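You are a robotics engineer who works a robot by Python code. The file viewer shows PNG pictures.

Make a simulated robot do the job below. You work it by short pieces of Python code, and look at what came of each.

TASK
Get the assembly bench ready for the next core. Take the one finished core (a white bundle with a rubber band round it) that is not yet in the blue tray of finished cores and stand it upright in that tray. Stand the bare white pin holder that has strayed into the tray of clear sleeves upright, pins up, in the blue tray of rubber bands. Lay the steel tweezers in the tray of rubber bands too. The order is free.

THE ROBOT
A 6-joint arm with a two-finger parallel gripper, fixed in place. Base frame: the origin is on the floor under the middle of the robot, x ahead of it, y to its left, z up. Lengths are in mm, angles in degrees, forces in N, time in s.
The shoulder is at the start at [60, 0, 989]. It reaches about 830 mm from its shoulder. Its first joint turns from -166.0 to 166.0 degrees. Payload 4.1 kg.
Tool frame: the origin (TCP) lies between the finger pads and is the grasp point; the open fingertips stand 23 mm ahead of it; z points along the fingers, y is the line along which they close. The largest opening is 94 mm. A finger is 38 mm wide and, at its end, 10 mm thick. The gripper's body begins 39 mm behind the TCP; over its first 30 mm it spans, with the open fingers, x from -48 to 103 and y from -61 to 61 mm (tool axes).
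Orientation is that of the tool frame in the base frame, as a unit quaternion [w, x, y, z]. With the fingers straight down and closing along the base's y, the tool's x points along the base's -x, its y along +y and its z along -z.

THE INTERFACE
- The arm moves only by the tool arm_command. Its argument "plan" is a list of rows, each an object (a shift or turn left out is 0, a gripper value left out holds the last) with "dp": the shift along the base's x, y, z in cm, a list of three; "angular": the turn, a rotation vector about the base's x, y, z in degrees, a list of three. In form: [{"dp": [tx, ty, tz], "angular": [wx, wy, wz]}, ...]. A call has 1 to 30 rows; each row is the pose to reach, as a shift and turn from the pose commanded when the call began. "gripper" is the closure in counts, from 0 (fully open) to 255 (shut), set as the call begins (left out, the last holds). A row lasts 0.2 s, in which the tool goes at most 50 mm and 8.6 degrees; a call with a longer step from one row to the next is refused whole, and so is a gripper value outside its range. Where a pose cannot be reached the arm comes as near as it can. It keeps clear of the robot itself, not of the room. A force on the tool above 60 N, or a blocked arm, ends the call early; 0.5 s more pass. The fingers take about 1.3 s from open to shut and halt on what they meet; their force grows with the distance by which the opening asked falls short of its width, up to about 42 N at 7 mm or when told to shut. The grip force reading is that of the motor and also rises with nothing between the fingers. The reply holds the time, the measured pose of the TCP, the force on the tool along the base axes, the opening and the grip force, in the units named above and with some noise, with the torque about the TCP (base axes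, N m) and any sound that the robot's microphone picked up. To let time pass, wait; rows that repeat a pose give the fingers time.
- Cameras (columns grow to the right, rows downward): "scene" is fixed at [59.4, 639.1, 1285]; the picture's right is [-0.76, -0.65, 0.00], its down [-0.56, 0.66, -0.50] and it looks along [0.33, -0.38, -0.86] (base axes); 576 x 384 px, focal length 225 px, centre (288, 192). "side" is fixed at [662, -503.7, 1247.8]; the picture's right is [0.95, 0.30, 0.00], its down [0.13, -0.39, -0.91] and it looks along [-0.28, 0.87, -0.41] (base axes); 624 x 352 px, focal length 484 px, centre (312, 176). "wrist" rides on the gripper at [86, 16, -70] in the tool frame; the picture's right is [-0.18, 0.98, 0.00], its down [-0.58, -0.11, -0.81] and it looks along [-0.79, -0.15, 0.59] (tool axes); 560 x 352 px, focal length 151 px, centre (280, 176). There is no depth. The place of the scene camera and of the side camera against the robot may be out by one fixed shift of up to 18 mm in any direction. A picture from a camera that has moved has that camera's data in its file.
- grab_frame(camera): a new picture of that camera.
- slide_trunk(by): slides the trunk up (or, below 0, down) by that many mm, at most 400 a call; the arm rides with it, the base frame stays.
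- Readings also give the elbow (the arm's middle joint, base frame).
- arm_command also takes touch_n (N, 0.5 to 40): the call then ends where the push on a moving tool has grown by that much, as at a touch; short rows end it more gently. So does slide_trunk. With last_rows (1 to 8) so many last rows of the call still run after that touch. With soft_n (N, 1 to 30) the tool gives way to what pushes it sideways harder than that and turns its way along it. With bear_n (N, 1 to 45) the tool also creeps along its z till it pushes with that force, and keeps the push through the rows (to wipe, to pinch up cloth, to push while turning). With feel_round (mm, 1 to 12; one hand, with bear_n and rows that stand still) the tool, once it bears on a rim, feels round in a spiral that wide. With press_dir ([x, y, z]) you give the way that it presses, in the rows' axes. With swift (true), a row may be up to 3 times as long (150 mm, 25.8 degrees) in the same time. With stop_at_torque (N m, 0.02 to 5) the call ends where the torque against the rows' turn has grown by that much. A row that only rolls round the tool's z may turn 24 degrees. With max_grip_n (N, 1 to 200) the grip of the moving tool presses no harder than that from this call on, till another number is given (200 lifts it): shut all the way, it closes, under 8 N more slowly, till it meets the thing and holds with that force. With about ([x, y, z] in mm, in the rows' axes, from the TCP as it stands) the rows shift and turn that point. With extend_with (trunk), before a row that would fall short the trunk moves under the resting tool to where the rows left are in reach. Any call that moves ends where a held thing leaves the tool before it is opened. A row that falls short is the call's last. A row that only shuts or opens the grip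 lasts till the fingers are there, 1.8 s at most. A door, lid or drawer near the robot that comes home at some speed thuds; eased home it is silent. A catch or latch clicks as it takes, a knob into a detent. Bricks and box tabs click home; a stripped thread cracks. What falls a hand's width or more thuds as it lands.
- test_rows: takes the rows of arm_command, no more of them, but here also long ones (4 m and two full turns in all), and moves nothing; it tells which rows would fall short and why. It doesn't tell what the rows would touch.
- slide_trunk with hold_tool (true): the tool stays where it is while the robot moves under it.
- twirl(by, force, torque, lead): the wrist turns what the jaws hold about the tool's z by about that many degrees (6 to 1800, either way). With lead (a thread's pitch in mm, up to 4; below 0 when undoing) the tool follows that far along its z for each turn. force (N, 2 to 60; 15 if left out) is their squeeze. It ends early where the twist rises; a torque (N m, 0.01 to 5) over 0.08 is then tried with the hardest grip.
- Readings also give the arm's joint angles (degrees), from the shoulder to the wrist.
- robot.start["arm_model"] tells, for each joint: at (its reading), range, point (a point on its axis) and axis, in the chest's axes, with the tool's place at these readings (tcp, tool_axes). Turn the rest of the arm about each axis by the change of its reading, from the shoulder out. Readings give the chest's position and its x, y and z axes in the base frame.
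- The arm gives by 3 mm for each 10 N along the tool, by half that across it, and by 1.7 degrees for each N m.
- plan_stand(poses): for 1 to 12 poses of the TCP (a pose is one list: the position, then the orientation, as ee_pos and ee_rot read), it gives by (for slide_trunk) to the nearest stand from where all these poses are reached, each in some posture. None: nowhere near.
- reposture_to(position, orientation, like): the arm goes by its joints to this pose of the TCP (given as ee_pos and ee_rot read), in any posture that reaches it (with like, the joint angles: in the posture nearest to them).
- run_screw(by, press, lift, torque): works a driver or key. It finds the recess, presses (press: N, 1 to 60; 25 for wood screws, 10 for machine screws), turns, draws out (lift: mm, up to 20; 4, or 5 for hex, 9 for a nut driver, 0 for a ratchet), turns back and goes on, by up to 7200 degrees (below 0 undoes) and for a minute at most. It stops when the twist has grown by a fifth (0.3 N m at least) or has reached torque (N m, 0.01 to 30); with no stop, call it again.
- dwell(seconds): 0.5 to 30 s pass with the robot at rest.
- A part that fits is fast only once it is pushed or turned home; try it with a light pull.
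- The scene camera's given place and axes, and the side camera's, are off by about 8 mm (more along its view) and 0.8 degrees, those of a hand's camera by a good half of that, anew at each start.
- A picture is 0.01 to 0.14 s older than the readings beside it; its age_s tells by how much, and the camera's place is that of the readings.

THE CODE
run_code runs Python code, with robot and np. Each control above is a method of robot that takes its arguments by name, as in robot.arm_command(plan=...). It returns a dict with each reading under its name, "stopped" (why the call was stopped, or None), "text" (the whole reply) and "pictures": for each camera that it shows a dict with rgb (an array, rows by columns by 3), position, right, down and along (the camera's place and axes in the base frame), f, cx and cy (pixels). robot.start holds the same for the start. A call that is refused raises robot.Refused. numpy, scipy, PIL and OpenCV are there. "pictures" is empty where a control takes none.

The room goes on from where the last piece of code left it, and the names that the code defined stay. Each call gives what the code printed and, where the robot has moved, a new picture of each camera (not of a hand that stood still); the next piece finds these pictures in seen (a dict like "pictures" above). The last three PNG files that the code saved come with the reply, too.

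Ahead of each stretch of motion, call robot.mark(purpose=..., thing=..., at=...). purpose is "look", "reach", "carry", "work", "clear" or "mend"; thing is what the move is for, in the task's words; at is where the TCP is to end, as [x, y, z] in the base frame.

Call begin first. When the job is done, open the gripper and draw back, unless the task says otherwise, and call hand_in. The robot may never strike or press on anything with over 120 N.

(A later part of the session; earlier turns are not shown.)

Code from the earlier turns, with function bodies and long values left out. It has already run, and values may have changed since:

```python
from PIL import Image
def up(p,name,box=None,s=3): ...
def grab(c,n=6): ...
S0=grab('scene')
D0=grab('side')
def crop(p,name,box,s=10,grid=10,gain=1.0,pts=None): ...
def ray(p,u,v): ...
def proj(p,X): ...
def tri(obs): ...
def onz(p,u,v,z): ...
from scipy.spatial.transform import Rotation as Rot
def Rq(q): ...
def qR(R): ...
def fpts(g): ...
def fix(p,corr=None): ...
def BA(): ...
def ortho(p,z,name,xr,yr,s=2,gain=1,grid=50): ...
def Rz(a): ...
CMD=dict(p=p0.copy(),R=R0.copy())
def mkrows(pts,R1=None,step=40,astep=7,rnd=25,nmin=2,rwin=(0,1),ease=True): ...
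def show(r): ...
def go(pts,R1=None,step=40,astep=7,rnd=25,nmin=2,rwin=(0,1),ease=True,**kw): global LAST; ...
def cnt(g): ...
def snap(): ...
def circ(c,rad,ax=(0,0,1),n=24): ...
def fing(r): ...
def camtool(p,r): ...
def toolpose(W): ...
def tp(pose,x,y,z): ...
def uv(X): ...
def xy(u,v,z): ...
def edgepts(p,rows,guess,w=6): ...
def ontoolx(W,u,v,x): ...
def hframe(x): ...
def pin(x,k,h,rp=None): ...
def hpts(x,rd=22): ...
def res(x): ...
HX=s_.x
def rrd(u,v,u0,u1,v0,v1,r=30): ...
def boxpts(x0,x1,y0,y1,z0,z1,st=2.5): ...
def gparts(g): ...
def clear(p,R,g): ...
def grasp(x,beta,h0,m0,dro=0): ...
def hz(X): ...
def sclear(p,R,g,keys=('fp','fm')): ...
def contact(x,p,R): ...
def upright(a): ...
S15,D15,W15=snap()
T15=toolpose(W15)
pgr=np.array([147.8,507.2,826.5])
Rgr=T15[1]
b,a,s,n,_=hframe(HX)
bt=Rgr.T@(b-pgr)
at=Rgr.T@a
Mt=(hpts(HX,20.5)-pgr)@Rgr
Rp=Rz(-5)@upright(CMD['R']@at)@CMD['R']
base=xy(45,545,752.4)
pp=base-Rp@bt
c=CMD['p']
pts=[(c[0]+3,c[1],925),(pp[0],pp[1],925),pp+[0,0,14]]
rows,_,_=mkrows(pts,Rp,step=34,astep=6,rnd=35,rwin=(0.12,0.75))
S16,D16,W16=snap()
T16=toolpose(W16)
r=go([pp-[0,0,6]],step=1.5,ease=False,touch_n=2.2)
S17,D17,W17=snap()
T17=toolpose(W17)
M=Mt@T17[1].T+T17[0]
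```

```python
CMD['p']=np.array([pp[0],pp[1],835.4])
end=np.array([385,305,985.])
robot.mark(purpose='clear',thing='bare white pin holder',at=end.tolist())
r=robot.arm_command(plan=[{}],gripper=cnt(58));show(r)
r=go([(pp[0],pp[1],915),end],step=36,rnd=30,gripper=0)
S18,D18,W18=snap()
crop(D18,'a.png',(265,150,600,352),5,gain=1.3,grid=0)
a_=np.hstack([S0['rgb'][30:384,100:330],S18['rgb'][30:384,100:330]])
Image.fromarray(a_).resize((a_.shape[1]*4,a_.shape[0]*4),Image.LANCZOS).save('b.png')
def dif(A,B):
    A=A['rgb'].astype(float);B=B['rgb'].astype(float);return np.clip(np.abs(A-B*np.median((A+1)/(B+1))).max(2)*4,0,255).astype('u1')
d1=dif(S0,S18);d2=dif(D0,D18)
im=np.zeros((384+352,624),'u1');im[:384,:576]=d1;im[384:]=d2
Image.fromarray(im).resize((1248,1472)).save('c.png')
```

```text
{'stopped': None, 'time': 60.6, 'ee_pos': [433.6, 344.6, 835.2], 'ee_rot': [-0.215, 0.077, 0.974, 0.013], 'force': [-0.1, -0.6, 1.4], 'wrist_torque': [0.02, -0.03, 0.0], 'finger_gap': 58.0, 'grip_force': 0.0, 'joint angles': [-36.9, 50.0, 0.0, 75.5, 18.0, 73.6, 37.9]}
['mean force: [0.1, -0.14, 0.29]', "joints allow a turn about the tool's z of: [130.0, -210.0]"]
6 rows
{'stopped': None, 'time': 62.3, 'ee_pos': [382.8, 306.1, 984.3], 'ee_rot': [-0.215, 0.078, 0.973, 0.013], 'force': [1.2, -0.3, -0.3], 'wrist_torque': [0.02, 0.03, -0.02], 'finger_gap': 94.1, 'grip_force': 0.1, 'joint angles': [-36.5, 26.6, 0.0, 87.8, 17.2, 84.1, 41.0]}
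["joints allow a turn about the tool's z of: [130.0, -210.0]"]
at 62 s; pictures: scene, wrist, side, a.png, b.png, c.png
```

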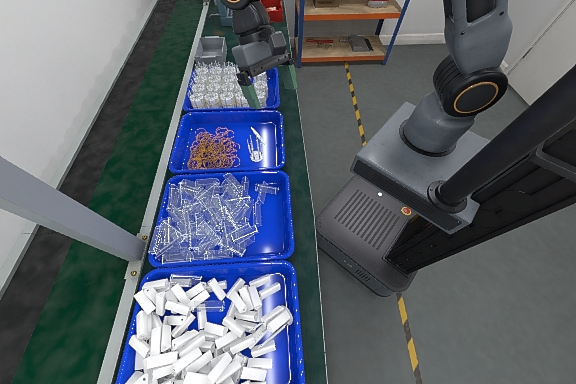

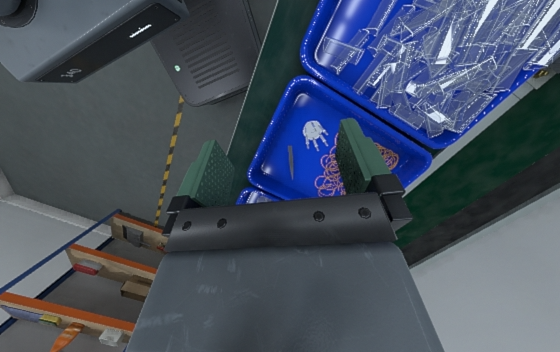

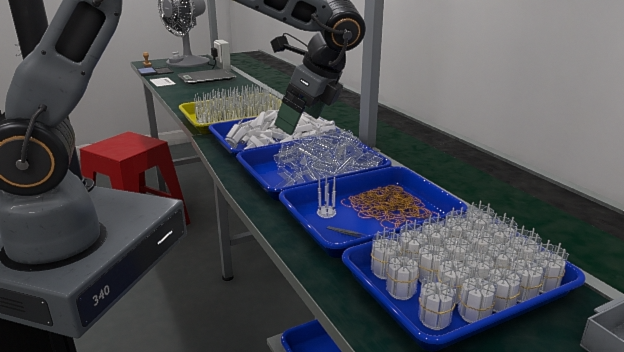

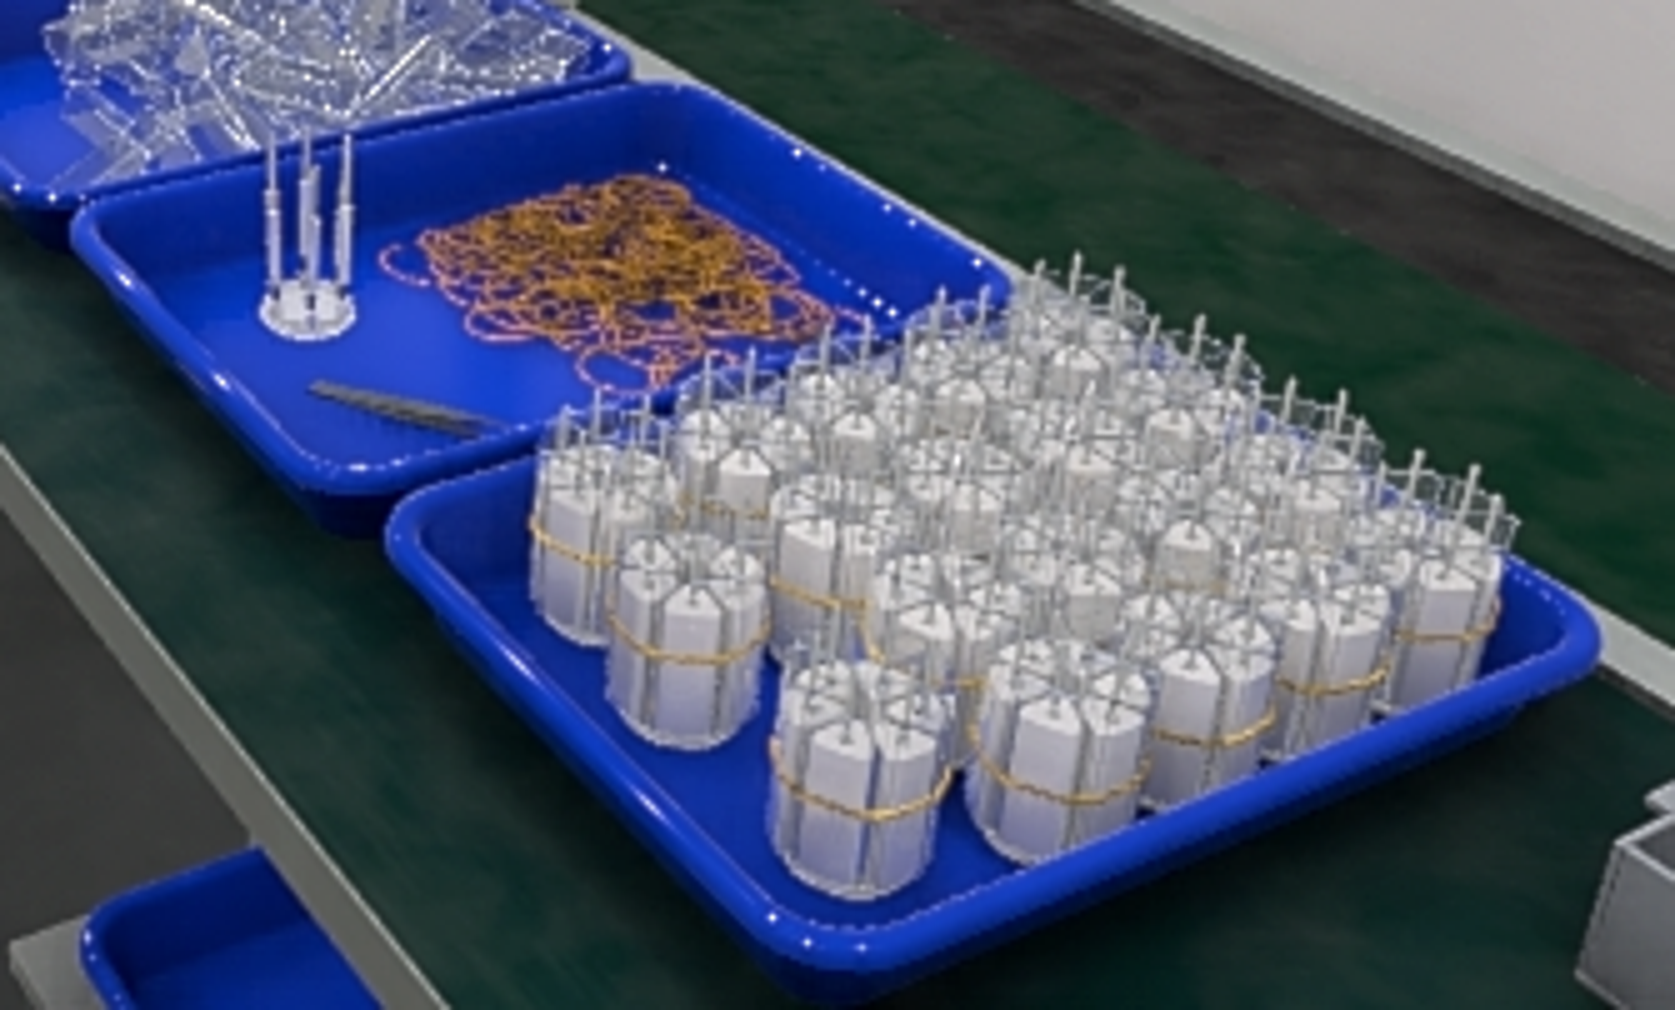

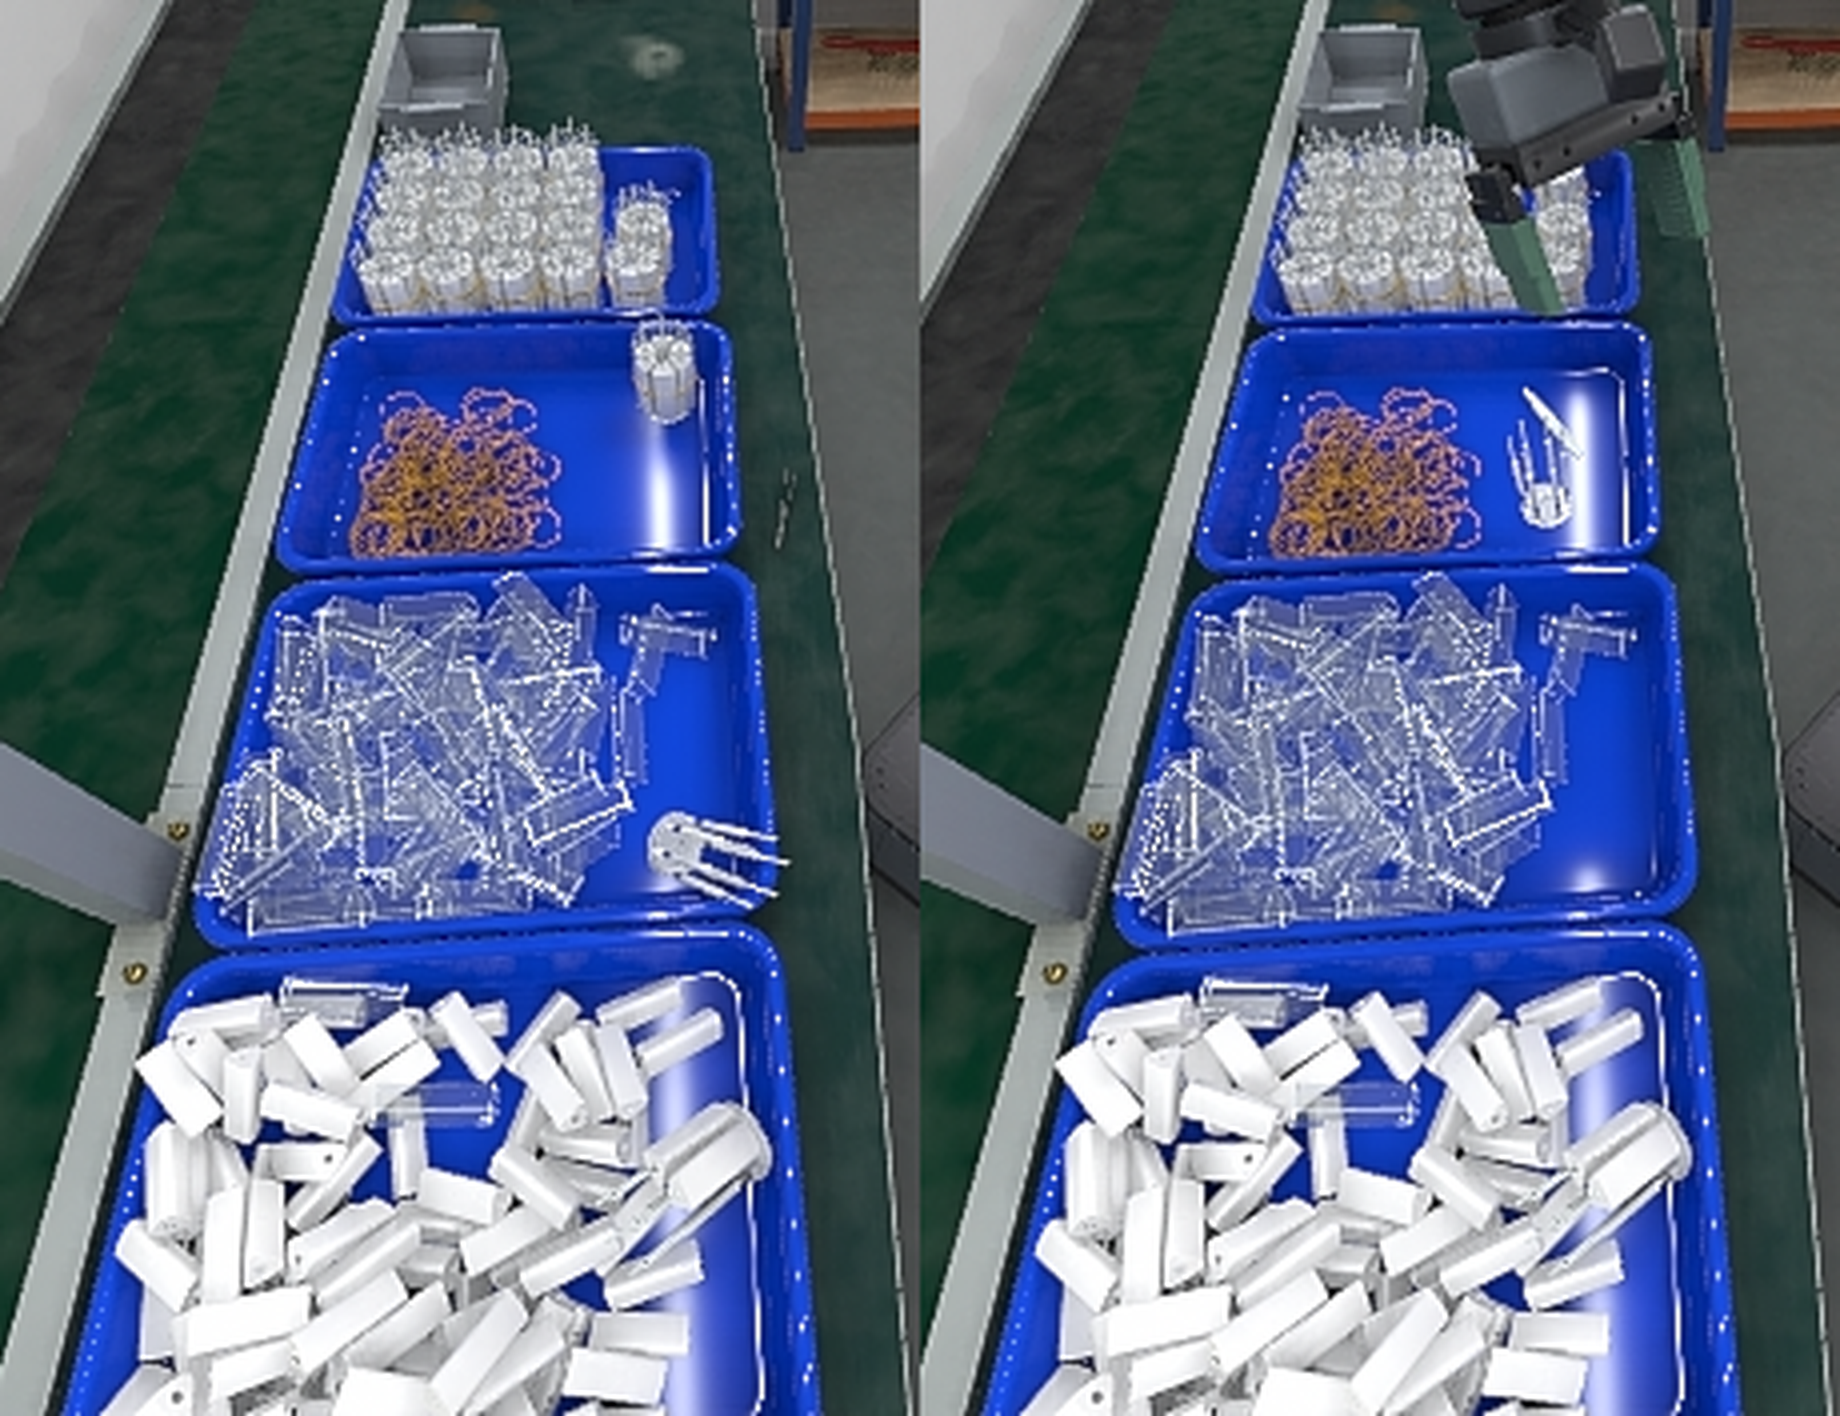

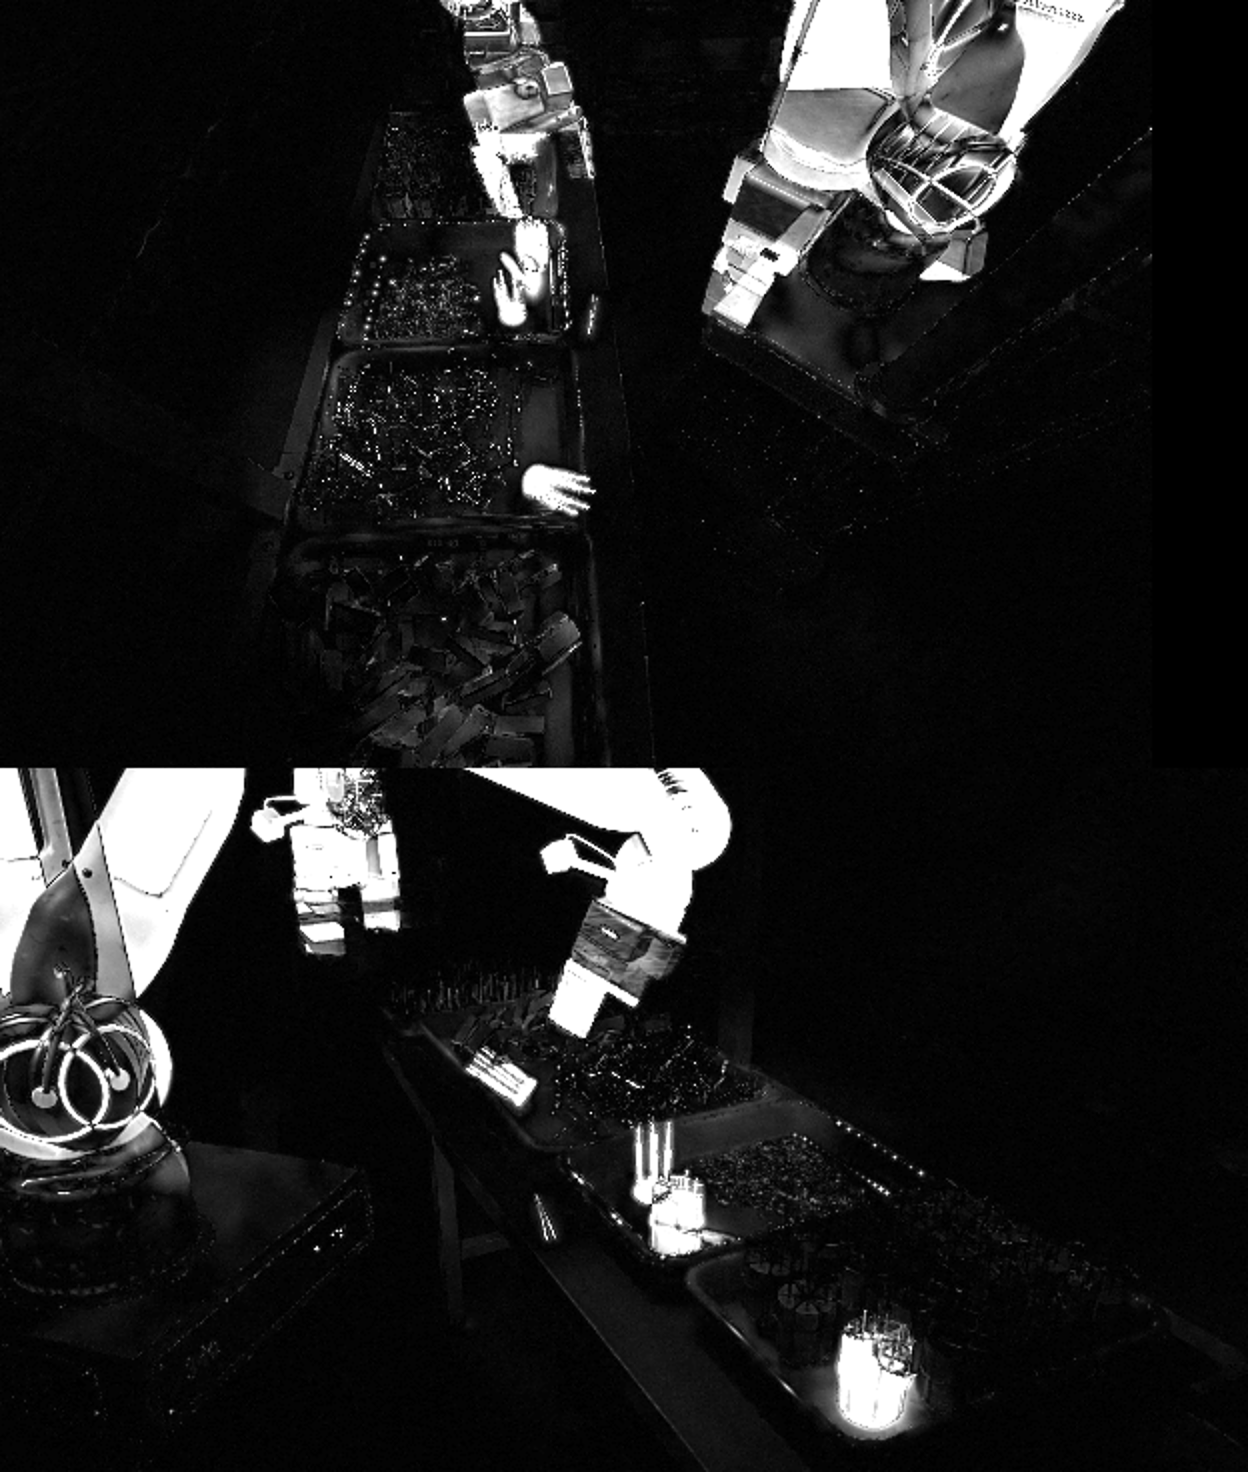

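Request:
hand_in()

```text
Handed in.
```

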